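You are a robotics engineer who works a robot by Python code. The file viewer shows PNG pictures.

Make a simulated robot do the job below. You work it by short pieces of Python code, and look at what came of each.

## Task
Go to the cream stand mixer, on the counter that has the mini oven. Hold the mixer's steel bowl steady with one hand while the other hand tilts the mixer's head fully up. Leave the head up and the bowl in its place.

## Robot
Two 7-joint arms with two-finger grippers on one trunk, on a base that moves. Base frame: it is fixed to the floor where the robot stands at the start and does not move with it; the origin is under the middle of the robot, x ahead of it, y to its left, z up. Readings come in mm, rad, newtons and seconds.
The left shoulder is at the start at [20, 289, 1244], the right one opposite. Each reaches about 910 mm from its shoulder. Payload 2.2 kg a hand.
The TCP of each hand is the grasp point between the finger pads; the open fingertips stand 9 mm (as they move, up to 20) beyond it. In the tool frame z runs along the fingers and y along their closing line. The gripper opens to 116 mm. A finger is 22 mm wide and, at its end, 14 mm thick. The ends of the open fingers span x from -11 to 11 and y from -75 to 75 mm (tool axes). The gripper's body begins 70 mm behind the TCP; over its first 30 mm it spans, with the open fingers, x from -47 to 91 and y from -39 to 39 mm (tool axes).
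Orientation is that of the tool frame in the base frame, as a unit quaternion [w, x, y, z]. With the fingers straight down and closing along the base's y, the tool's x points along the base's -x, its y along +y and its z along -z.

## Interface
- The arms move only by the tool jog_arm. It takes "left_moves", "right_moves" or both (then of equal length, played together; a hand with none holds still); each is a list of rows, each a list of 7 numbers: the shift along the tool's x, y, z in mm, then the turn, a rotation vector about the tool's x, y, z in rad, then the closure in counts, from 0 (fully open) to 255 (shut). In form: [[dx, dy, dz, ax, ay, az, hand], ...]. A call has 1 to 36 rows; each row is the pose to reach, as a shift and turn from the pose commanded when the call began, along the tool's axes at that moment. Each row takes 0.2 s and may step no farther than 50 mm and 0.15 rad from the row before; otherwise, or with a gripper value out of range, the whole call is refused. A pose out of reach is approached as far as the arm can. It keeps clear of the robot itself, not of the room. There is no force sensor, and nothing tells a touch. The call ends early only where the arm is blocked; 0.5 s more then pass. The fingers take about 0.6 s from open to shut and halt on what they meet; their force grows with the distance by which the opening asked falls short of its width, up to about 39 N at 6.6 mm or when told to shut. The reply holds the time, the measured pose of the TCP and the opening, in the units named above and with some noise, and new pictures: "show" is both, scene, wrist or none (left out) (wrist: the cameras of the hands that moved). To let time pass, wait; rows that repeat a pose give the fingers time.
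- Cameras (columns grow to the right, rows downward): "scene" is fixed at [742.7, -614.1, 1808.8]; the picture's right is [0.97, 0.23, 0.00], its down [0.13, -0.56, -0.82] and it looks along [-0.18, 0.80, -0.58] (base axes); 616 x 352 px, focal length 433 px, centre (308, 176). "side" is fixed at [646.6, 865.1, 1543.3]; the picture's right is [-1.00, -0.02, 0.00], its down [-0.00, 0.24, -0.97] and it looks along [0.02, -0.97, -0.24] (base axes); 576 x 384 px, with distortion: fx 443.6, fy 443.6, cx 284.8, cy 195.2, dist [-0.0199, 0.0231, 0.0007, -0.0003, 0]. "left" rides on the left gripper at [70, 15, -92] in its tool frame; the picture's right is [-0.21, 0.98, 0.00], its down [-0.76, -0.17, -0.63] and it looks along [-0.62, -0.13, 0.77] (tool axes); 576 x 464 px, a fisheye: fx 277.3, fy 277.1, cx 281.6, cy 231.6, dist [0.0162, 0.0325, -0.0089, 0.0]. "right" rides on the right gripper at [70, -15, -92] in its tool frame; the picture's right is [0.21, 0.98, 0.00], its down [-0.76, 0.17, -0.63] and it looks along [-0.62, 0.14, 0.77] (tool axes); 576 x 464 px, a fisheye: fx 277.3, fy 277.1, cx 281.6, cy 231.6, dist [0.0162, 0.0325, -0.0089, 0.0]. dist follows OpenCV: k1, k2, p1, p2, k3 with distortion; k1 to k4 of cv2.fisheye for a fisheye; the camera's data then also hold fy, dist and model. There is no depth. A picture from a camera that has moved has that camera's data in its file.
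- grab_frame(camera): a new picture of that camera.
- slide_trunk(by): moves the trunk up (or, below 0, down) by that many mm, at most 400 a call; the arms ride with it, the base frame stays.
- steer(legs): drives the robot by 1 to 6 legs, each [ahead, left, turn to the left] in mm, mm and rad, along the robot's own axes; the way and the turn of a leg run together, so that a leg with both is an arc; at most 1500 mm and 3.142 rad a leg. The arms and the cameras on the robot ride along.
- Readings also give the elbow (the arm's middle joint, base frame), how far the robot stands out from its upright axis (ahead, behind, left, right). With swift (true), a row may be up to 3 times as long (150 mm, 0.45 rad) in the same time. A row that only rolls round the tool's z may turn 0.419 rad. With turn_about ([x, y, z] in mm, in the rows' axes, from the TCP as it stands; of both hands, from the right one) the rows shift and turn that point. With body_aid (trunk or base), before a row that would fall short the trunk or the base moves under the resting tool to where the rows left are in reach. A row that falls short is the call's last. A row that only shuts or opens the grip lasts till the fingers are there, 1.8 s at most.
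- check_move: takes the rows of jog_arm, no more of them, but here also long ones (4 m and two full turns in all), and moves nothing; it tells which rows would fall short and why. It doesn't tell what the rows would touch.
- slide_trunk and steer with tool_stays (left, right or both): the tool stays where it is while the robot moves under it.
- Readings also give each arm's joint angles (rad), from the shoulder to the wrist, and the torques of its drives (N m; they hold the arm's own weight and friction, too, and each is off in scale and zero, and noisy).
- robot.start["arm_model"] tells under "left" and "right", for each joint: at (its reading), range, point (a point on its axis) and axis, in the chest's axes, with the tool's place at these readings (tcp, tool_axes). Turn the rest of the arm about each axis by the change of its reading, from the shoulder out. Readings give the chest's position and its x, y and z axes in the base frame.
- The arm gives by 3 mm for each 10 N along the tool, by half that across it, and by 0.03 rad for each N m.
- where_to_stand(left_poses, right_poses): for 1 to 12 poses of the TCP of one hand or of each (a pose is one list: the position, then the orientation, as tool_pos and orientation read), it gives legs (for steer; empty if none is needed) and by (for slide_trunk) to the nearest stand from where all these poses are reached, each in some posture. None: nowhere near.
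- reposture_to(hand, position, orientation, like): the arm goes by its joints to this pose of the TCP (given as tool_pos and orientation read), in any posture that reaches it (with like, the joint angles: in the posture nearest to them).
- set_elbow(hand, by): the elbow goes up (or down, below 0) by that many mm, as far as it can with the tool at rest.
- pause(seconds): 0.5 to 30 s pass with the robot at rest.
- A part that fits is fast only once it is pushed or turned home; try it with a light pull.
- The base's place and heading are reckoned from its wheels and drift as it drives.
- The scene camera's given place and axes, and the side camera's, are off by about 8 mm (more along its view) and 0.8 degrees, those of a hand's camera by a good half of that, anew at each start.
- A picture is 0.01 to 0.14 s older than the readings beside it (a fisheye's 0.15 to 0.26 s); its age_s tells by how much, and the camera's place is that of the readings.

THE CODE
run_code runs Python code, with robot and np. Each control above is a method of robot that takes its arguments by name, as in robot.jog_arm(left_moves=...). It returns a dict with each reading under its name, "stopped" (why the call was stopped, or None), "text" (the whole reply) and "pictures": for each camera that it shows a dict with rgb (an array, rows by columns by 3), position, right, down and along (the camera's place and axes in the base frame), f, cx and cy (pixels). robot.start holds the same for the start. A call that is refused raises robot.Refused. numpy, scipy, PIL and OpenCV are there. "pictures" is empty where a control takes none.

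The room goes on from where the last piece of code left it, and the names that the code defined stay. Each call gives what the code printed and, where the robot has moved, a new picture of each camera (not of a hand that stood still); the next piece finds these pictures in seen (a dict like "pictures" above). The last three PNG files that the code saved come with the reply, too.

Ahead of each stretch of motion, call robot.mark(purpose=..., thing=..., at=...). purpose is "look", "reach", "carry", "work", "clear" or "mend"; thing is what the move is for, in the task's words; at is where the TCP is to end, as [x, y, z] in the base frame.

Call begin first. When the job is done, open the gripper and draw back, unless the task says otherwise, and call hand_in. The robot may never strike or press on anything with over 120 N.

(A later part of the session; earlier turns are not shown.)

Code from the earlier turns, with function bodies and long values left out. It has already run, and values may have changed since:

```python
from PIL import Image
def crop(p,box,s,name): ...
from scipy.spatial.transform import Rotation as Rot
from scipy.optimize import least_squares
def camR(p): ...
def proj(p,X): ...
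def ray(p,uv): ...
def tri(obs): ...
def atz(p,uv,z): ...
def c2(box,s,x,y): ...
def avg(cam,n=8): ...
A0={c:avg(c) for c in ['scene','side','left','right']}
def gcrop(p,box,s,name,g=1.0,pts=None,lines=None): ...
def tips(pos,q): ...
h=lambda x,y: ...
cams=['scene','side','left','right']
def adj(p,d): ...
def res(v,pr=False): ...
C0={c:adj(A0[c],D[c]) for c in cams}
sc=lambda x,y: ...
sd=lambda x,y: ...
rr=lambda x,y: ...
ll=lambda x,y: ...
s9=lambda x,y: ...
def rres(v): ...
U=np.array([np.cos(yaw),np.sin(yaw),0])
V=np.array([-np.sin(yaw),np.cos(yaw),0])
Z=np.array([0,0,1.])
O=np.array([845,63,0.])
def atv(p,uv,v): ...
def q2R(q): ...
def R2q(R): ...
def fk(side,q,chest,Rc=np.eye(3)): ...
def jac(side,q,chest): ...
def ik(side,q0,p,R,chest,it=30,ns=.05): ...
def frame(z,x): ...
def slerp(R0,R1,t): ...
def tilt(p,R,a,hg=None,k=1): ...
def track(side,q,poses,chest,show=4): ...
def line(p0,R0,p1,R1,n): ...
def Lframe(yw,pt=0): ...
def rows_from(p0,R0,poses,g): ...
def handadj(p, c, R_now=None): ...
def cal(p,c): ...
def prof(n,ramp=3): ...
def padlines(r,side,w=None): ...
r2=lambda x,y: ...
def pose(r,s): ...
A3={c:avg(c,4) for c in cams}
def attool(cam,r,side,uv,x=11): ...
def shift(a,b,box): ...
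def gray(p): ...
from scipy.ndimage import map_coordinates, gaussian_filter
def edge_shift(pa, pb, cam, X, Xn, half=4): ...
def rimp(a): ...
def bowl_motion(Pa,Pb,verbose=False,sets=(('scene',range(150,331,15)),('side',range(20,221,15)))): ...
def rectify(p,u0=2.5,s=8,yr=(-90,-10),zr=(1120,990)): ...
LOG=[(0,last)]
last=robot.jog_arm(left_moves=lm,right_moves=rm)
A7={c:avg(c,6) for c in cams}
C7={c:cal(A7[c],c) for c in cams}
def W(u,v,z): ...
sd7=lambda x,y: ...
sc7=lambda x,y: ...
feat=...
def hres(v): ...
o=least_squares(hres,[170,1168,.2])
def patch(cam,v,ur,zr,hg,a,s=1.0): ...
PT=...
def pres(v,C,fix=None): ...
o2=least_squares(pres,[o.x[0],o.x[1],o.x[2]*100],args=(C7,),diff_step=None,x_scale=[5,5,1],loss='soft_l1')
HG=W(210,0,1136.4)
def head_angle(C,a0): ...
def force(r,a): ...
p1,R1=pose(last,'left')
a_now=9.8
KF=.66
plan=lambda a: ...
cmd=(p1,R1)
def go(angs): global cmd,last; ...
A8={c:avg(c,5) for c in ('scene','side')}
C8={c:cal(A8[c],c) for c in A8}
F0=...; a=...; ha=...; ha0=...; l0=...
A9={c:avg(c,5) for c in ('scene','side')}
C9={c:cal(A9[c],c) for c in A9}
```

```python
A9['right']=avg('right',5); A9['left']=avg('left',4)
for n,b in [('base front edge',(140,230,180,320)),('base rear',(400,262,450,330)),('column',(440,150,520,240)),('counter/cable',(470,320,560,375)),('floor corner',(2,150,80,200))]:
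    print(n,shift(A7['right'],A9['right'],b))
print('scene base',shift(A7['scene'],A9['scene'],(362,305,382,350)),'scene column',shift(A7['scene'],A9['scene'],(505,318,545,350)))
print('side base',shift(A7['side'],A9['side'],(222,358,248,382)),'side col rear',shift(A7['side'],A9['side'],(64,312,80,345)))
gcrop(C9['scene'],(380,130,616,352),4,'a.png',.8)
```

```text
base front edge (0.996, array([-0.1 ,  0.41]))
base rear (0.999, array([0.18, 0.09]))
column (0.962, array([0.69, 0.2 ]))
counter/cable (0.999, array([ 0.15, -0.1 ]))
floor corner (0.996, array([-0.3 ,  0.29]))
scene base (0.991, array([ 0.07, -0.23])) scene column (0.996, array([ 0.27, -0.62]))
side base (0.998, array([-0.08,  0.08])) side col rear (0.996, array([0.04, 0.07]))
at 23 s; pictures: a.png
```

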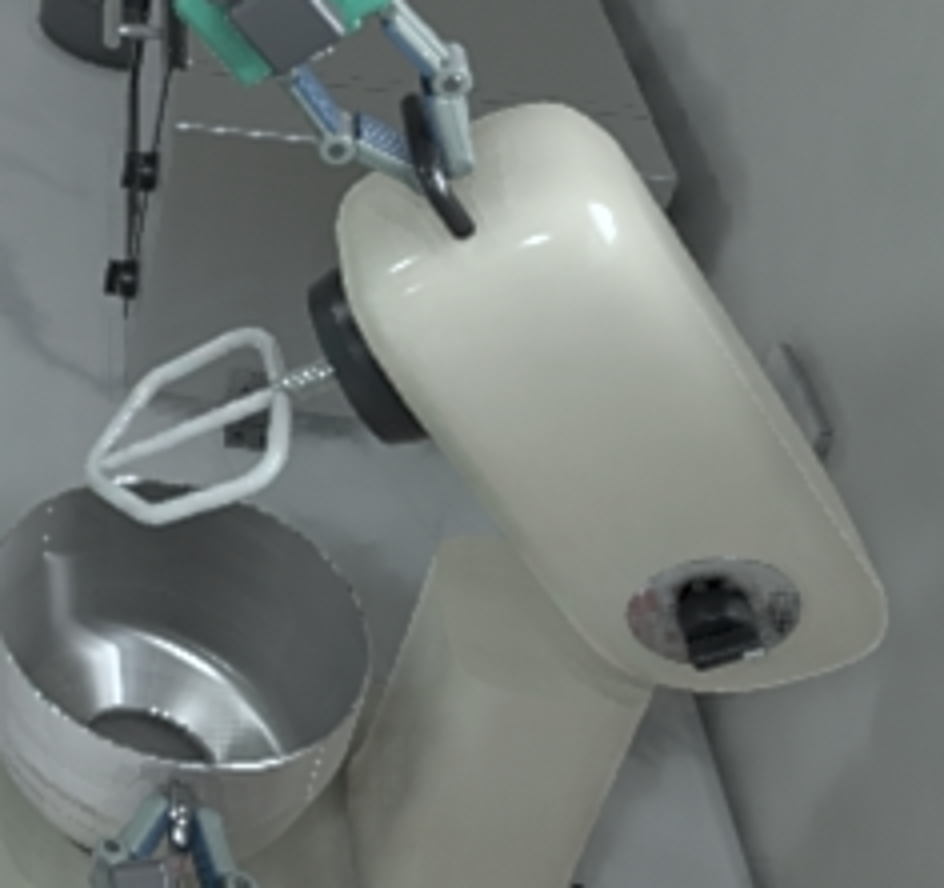

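```python
go([a+.8])
A10={c:avg(c,5) for c in ('scene','side')}; C10={c:cal(A10[c],c) for c in A10}
print('head',head_angle(C10,51),'logo shift',shift(A9['side'],A10['side'],(66,215,102,254)),'column',shift(A9['side'],A10['side'],(62,325,135,380)),'bowl',bowl_motion(A9,A10))
```

```text
aim 51.2 F 24.7 lag t -10.2 r -0.1 v -0.5 w 0.1 wR 9.3 [26.93, 9.36, 8.37, -27.08, -2.81, 5.03, 0.25] [849.5, -70.3, 1083.4] None
head 51.1 logo shift (0.998, array([-0.67, -0.08])) column (0.999, array([-0. ,  0.1])) bowl (array([-0.49,  0.03,  0.59, -0.08,  0.44]), 27, np.float64(0.12866418840135666))
at 24 s; pictures: scene, side
```

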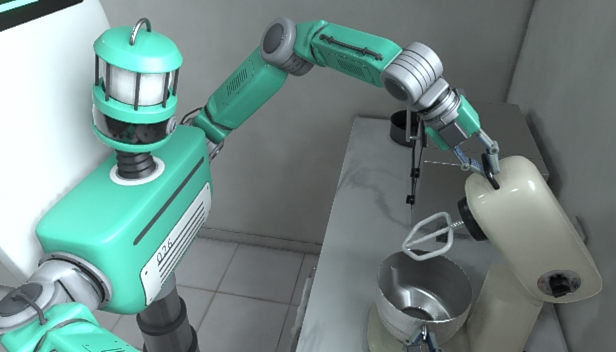

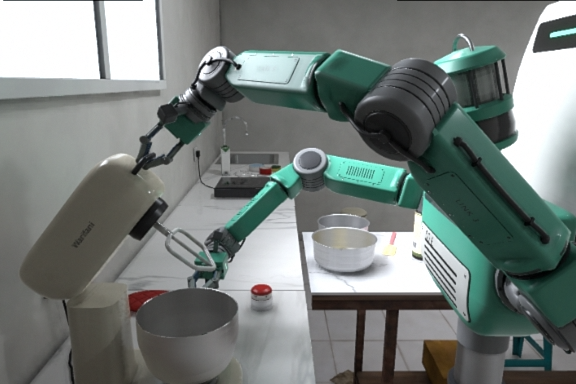

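```python
B10={c:avg(c,10) for c in ('scene','side','right')}
for n,c,b in [('side col top rear','side',(64,298,84,322)),('side col top front','side',(108,278,134,296)),('side base front','side',(225,358,248,382)),('side logo','side',(66,215,102,254)),('side head rear','side',(15,255,45,300)),('side beater','side',(162,225,198,262)),('side timer(ref)','side',(246,280,276,314)),('side window(ref)','side',(130,60,170,100)),
 ('scene knob','scene',(535,266,585,300)),('scene base front','scene',(362,305,378,350)),('scene col top','scene',(482,260,505,285)),('scene beater','scene',(398,208,455,250)),('scene oven(ref)','scene',(402,160,425,208)),
 ('right base front','right',(140,230,172,320)),('right base rear','right',(400,290,450,330)),('right cable(ref)','right',(470,320,560,375)),('right floor(ref)','right',(2,150,80,200))]:
    try: print(n,shift(A9[c],B10[c],b))
    except Exception as e: print(n,'fail')
def diffim(c,box,s):
    a,b=gray(A9[c]),gray(B10[c]); b=b*a.mean()/b.mean(); d=np.clip(128+6*(b-a),0,255).astype(np.uint8); im=Image.fromarray(d).crop(box); return im.resize((im.width*s,im.height*s),Image.BICUBIC)
diffim('side',(0,120,300,384),3).save('a.png'); diffim('scene',(350,130,616,352),3).save('b.png')
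```

```text
side col top rear (0.969, array([ 0.14, -0.2 ]))
side col top front (0.989, array([-0.1 , -0.02]))
side base front (0.992, array([ 0.02, -0.13]))
side logo (0.998, array([-0.66, -0.09]))
side head rear (0.999, array([-0.37,  0.08]))
side beater (0.992, array([-0.43, -0.22]))
side timer(ref) (1.0, array([-0.  , -0.01]))
side window(ref) (1.0, array([-0.01, -0.01]))
scene knob (0.997, array([0.55, 0.14]))
scene base front (0.982, array([ 0.  , -0.01]))
scene col top (0.984, array([0.14, 0.57]))
scene beater (0.984, array([ 0.63, -0.28]))
scene oven(ref) (1.0, array([-0.01,  0.02]))
right base front (0.985, array([ 1.16, -0.05]))
right base rear (0.995, array([ 0.31, -0.14]))
right cable(ref) (0.997, array([ 0.19, -0.82]))
right floor(ref) (0.991, array([-0.19,  0.53]))
at 24 s; pictures: a.png, b.png
```

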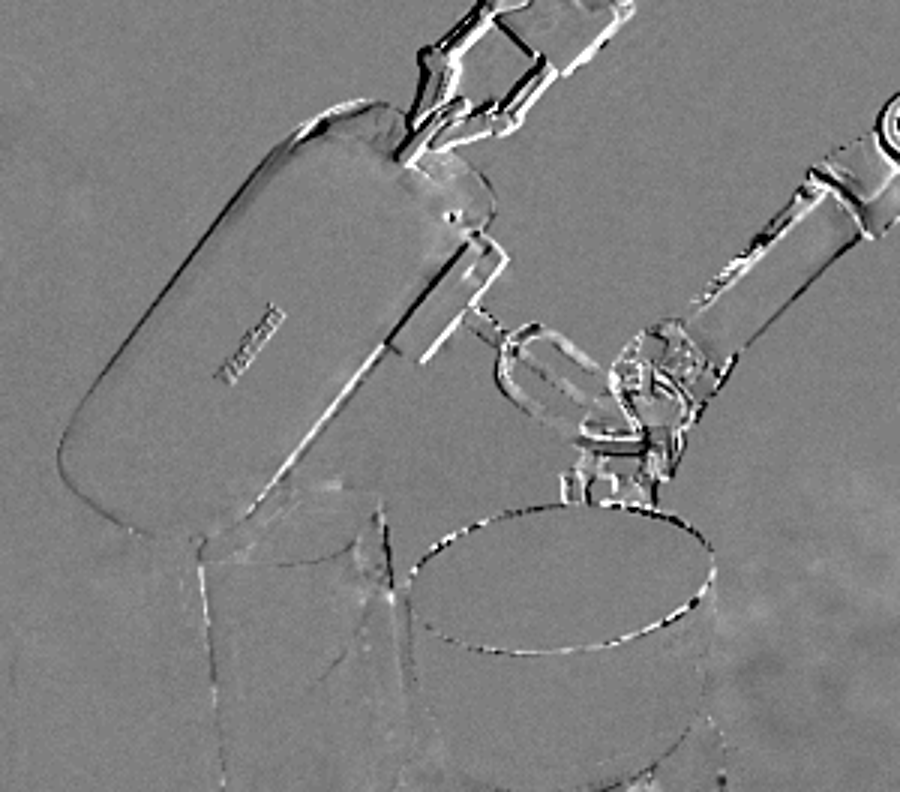

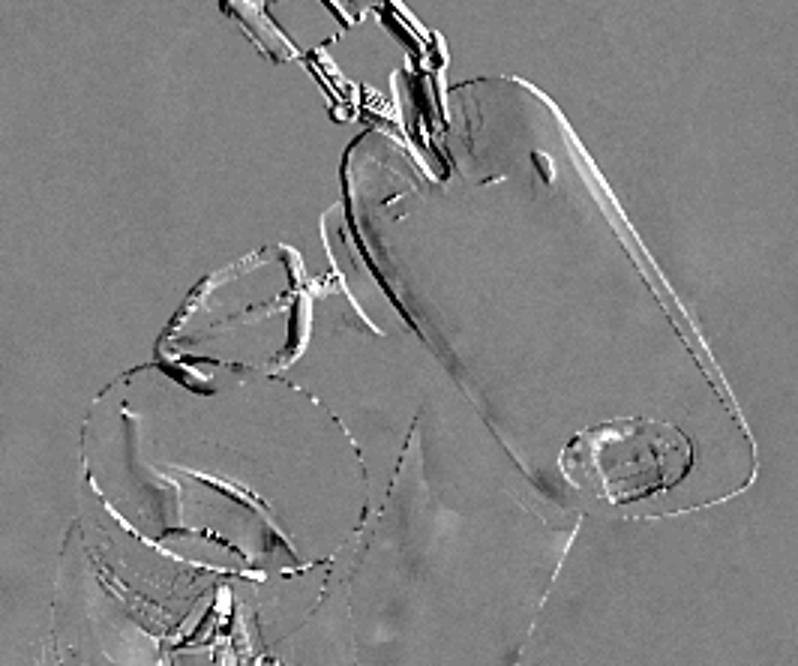

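```python
ps=[plan(50.2),plan(49.6),plan(49.6),plan(49.6)]
robot.mark(purpose="clear",thing="mixer's head",at=[float(x) for x in ps[-1][0]])
last=robot.jog_arm(left_moves=rows_from(*cmd,ps,[255,140,140,140])); cmd=ps[-1]; print(last['text'],'\nF',force(last,0))
A11={c:avg(c,5) for c in cams}; C11={c:cal(A11[c],c) for c in A11}
print('head',head_angle(C11,50),'logo shift',shift(A9['side'],A11['side'],(66,215,102,254)),'knob',shift(A9['scene'],A11['scene'],(535,266,585,300)),'bowl',bowl_motion(A3,A11))
```

```text
time: 24.8
left_tool_pos: [898.8, 65.5, 1410.6]
left_orientation: [0.293, 0.648, 0.649, 0.27]
left_grip_width: 50.8
left_joint angles: [2.468, 0.072, 0.915, 1.119, -1.155, -1.009, -0.654]
left_joint torques: [16.82, 4.42, 6.09, -11.43, -0.27, 1.15, 0.08]
left_elbow: [481.1, 291.3, 1517.5]
right_tool_pos: [849.9, -69.1, 1082.7]
right_orientation: [-0.44, 0.559, 0.512, 0.481]
right_grip_width: 9.3
right_joint angles: [1.791, 0.419, 0.756, 1.279, 0.791, -0.901, 0.911]
right_joint torques: [23.93, 0.33, 7.2, -3.01, 0.94, -1.16, 0.21]
right_elbow: [579.6, -416.7, 1293.1]
left joints allow a turn about the tool's z of: [2.269, -4.189]
trunk travel left (down, up): [-387.0, 103.0]
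robot x, y, heading: [220.1, -6.6, -0.01]
stands out: [720.0, 306.0, 371.0, 502.0]
chest position: [226.1, -0.9, 1242.8]
chest axes: [[1.0, -0.0011, -0.005], [0.0011, 1.0, 0.0012], [0.005, -0.0012, 1.0]] 
F 0.04632269371642012
head 50.6 logo shift (0.999, array([-0.02,  0.01])) knob (1.0, array([-0.  , -0.01])) bowl (array([-0.02, -0.91, -0.  , -0.06,  0.09]), 22, np.float64(0.15395809757806986))
at 25 s; pictures: scene, left, side
```

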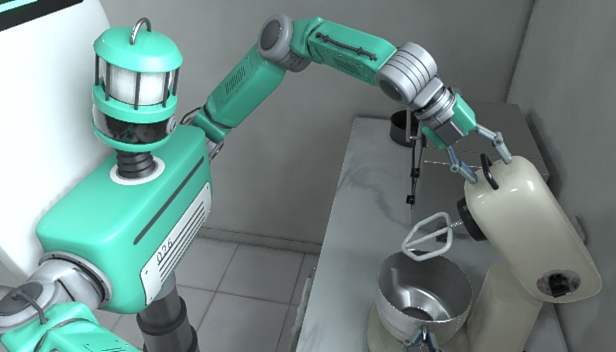

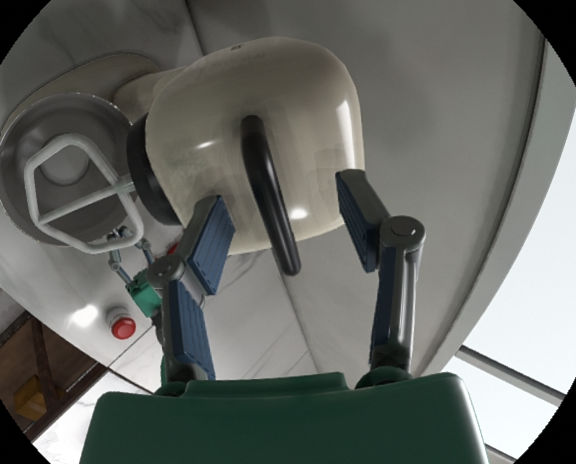

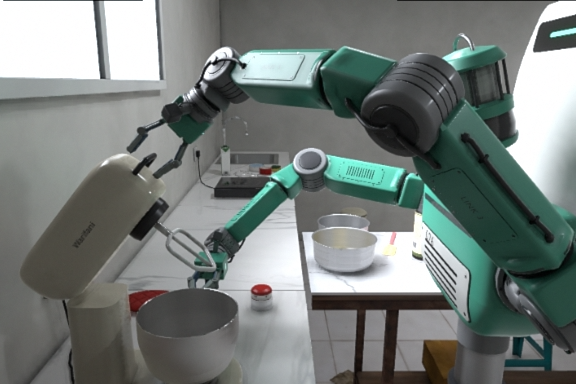

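```python
pL,RL=pose(last,'left'); pR,RR=pose(last,'right')
eL=pL-110*RL[:,2]-50*U+15*V; eR=pR-120*RR[:,2]+25*Z-25*U
ts=prof(7,2.5)
lm=rows_from(pL,RL,[(pL-110*RL[:,2]*t+(-50*U+15*V)*t*t,RL) for t in ts],[140*(1-min(1,max(0,t-.15)*1.5)) for t in ts])
rm=rows_from(pR,RR,[(pR-120*RR[:,2]*t+(25*Z-25*U)*t*t,RR) for t in ts],[140*(1-min(1,max(0,t-.15)*1.5)) for t in ts])
c=robot.check_move(left_moves=lm,right_moves=rm); print(c['text'])
if 'every row' in c['text']:
    robot.mark(purpose="clear",thing="mixer's steel bowl and head",at=[float(x) for x in eR])
    last=robot.jog_arm(right_moves=[[0,0,0,0,0,0,140]]); print(last['right_grip_width'])
    if last['right_grip_width']>30:
        last=robot.jog_arm(left_moves=lm,right_moves=rm); print(last['text'])
A12={c:avg(c,8) for c in ('scene','side')}; C12={c:cal(A12[c],c) for c in A12}
print('head',head_angle(C12,50),'logo shift',shift(A11['side'],A12['side'],(66,215,102,254)),'bowl since start',bowl_motion(A0,A12),'column',shift(A0['side'],A12['side'],(62,325,135,380)),'timer',shift(A0['side'],A12['side'],(246,280,276,314)))
gcrop(C12['side'],(0,80,330,384),3,'a.png',.7)
```

```text
every row is in reach
50.3
time: 27.7
left_tool_pos: [769.0, 83.1, 1485.0]
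left_orientation: [0.296, 0.648, 0.649, 0.269]
left_grip_width: 113.4
left_joint angles: [2.758, 0.223, 0.986, 1.431, -1.094, -1.131, -0.553]
left_joint torques: [12.21, 2.12, 5.81, -12.74, -0.2, 0.72, 0.0]
left_elbow: [390.6, 343.2, 1570.2]
right_tool_pos: [812.1, -188.1, 1125.4]
right_orientation: [-0.441, 0.561, 0.508, 0.482]
right_grip_width: 113.1
right_joint angles: [1.97, 0.668, 0.632, 1.452, 0.684, -1.011, 0.958]
right_joint torques: [21.58, -1.5, 7.06, -2.71, 0.82, -0.93, 0.19]
right_elbow: [521.3, -500.3, 1337.2]
left joints allow a turn about the tool's z of: [2.443, -3.84]
right joints allow a turn about the tool's z of: [2.269, -4.887]
trunk travel left (down, up): [-387.0, 103.0]
robot x, y, heading: [219.9, -6.6, -0.01]
stands out: [668.0, 306.0, 422.0, 584.0]
chest position: [225.1, -2.8, 1242.0]
chest axes: [[1.0, -0.0012, -0.0042], [0.0012, 1.0, 0.0016], [0.0042, -0.0016, 1.0]]
head 50.6 logo shift (0.995, array([ 0.06, -0.  ])) bowl since start (array([ 0.03, -0.56, -0.18,  0.07, -0.1 ]), 24, np.float64(0.19803699784767473)) column (0.969, array([-0.1 ,  0.68])) timer (0.98, array([ 0.29, -0.06]))
at 28 s; pictures: scene, right, left, side, a.png
```

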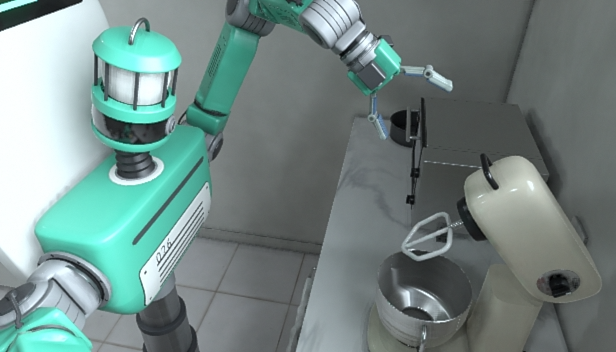

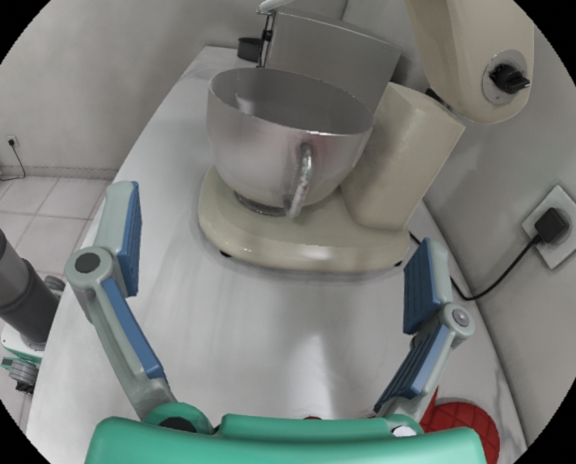

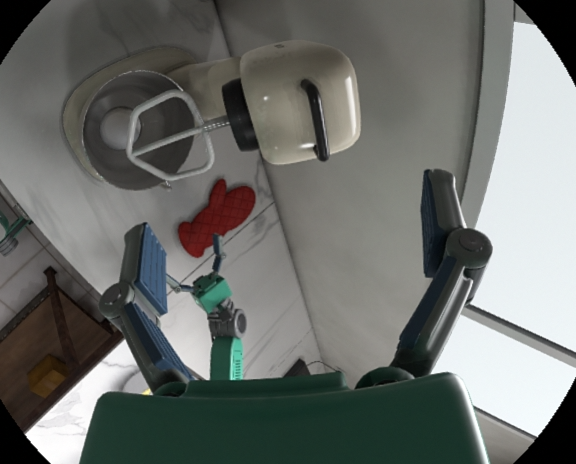

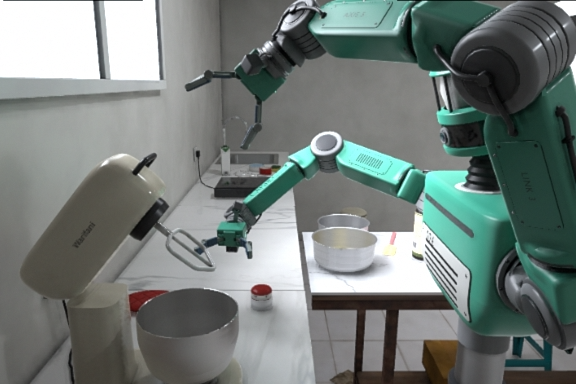

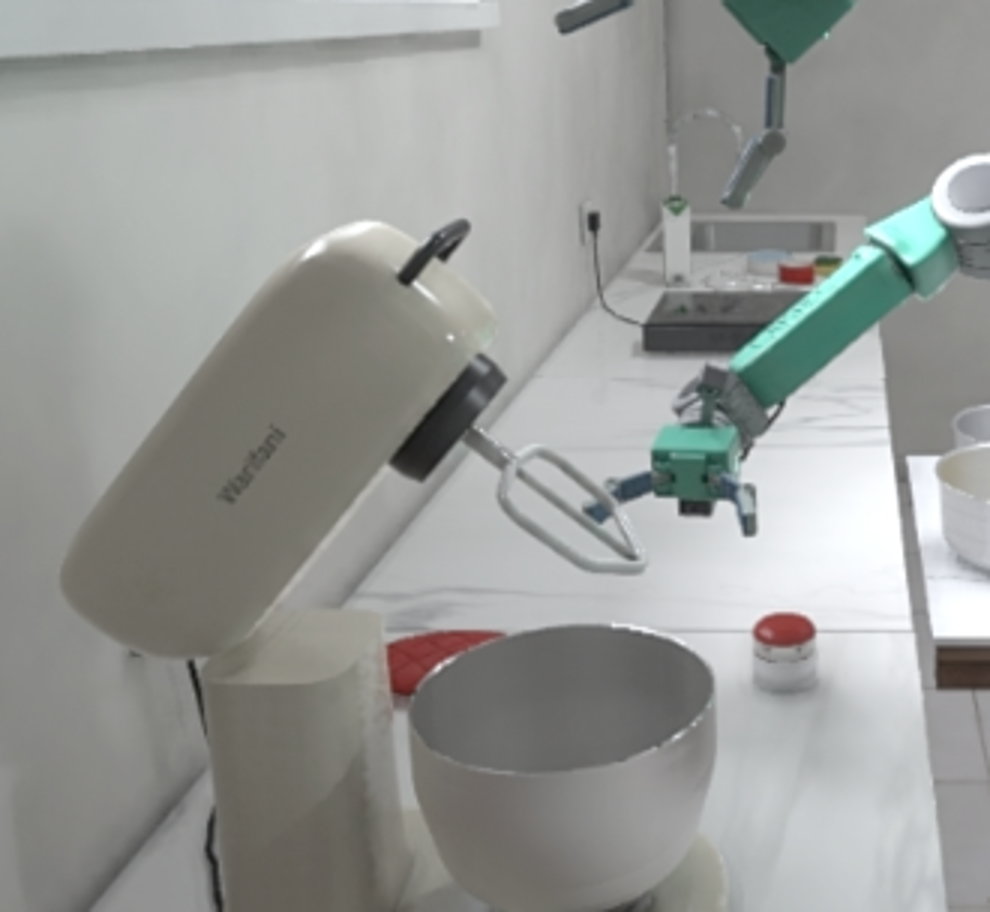

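Request:
hand_in()

```text
Handed in.
```

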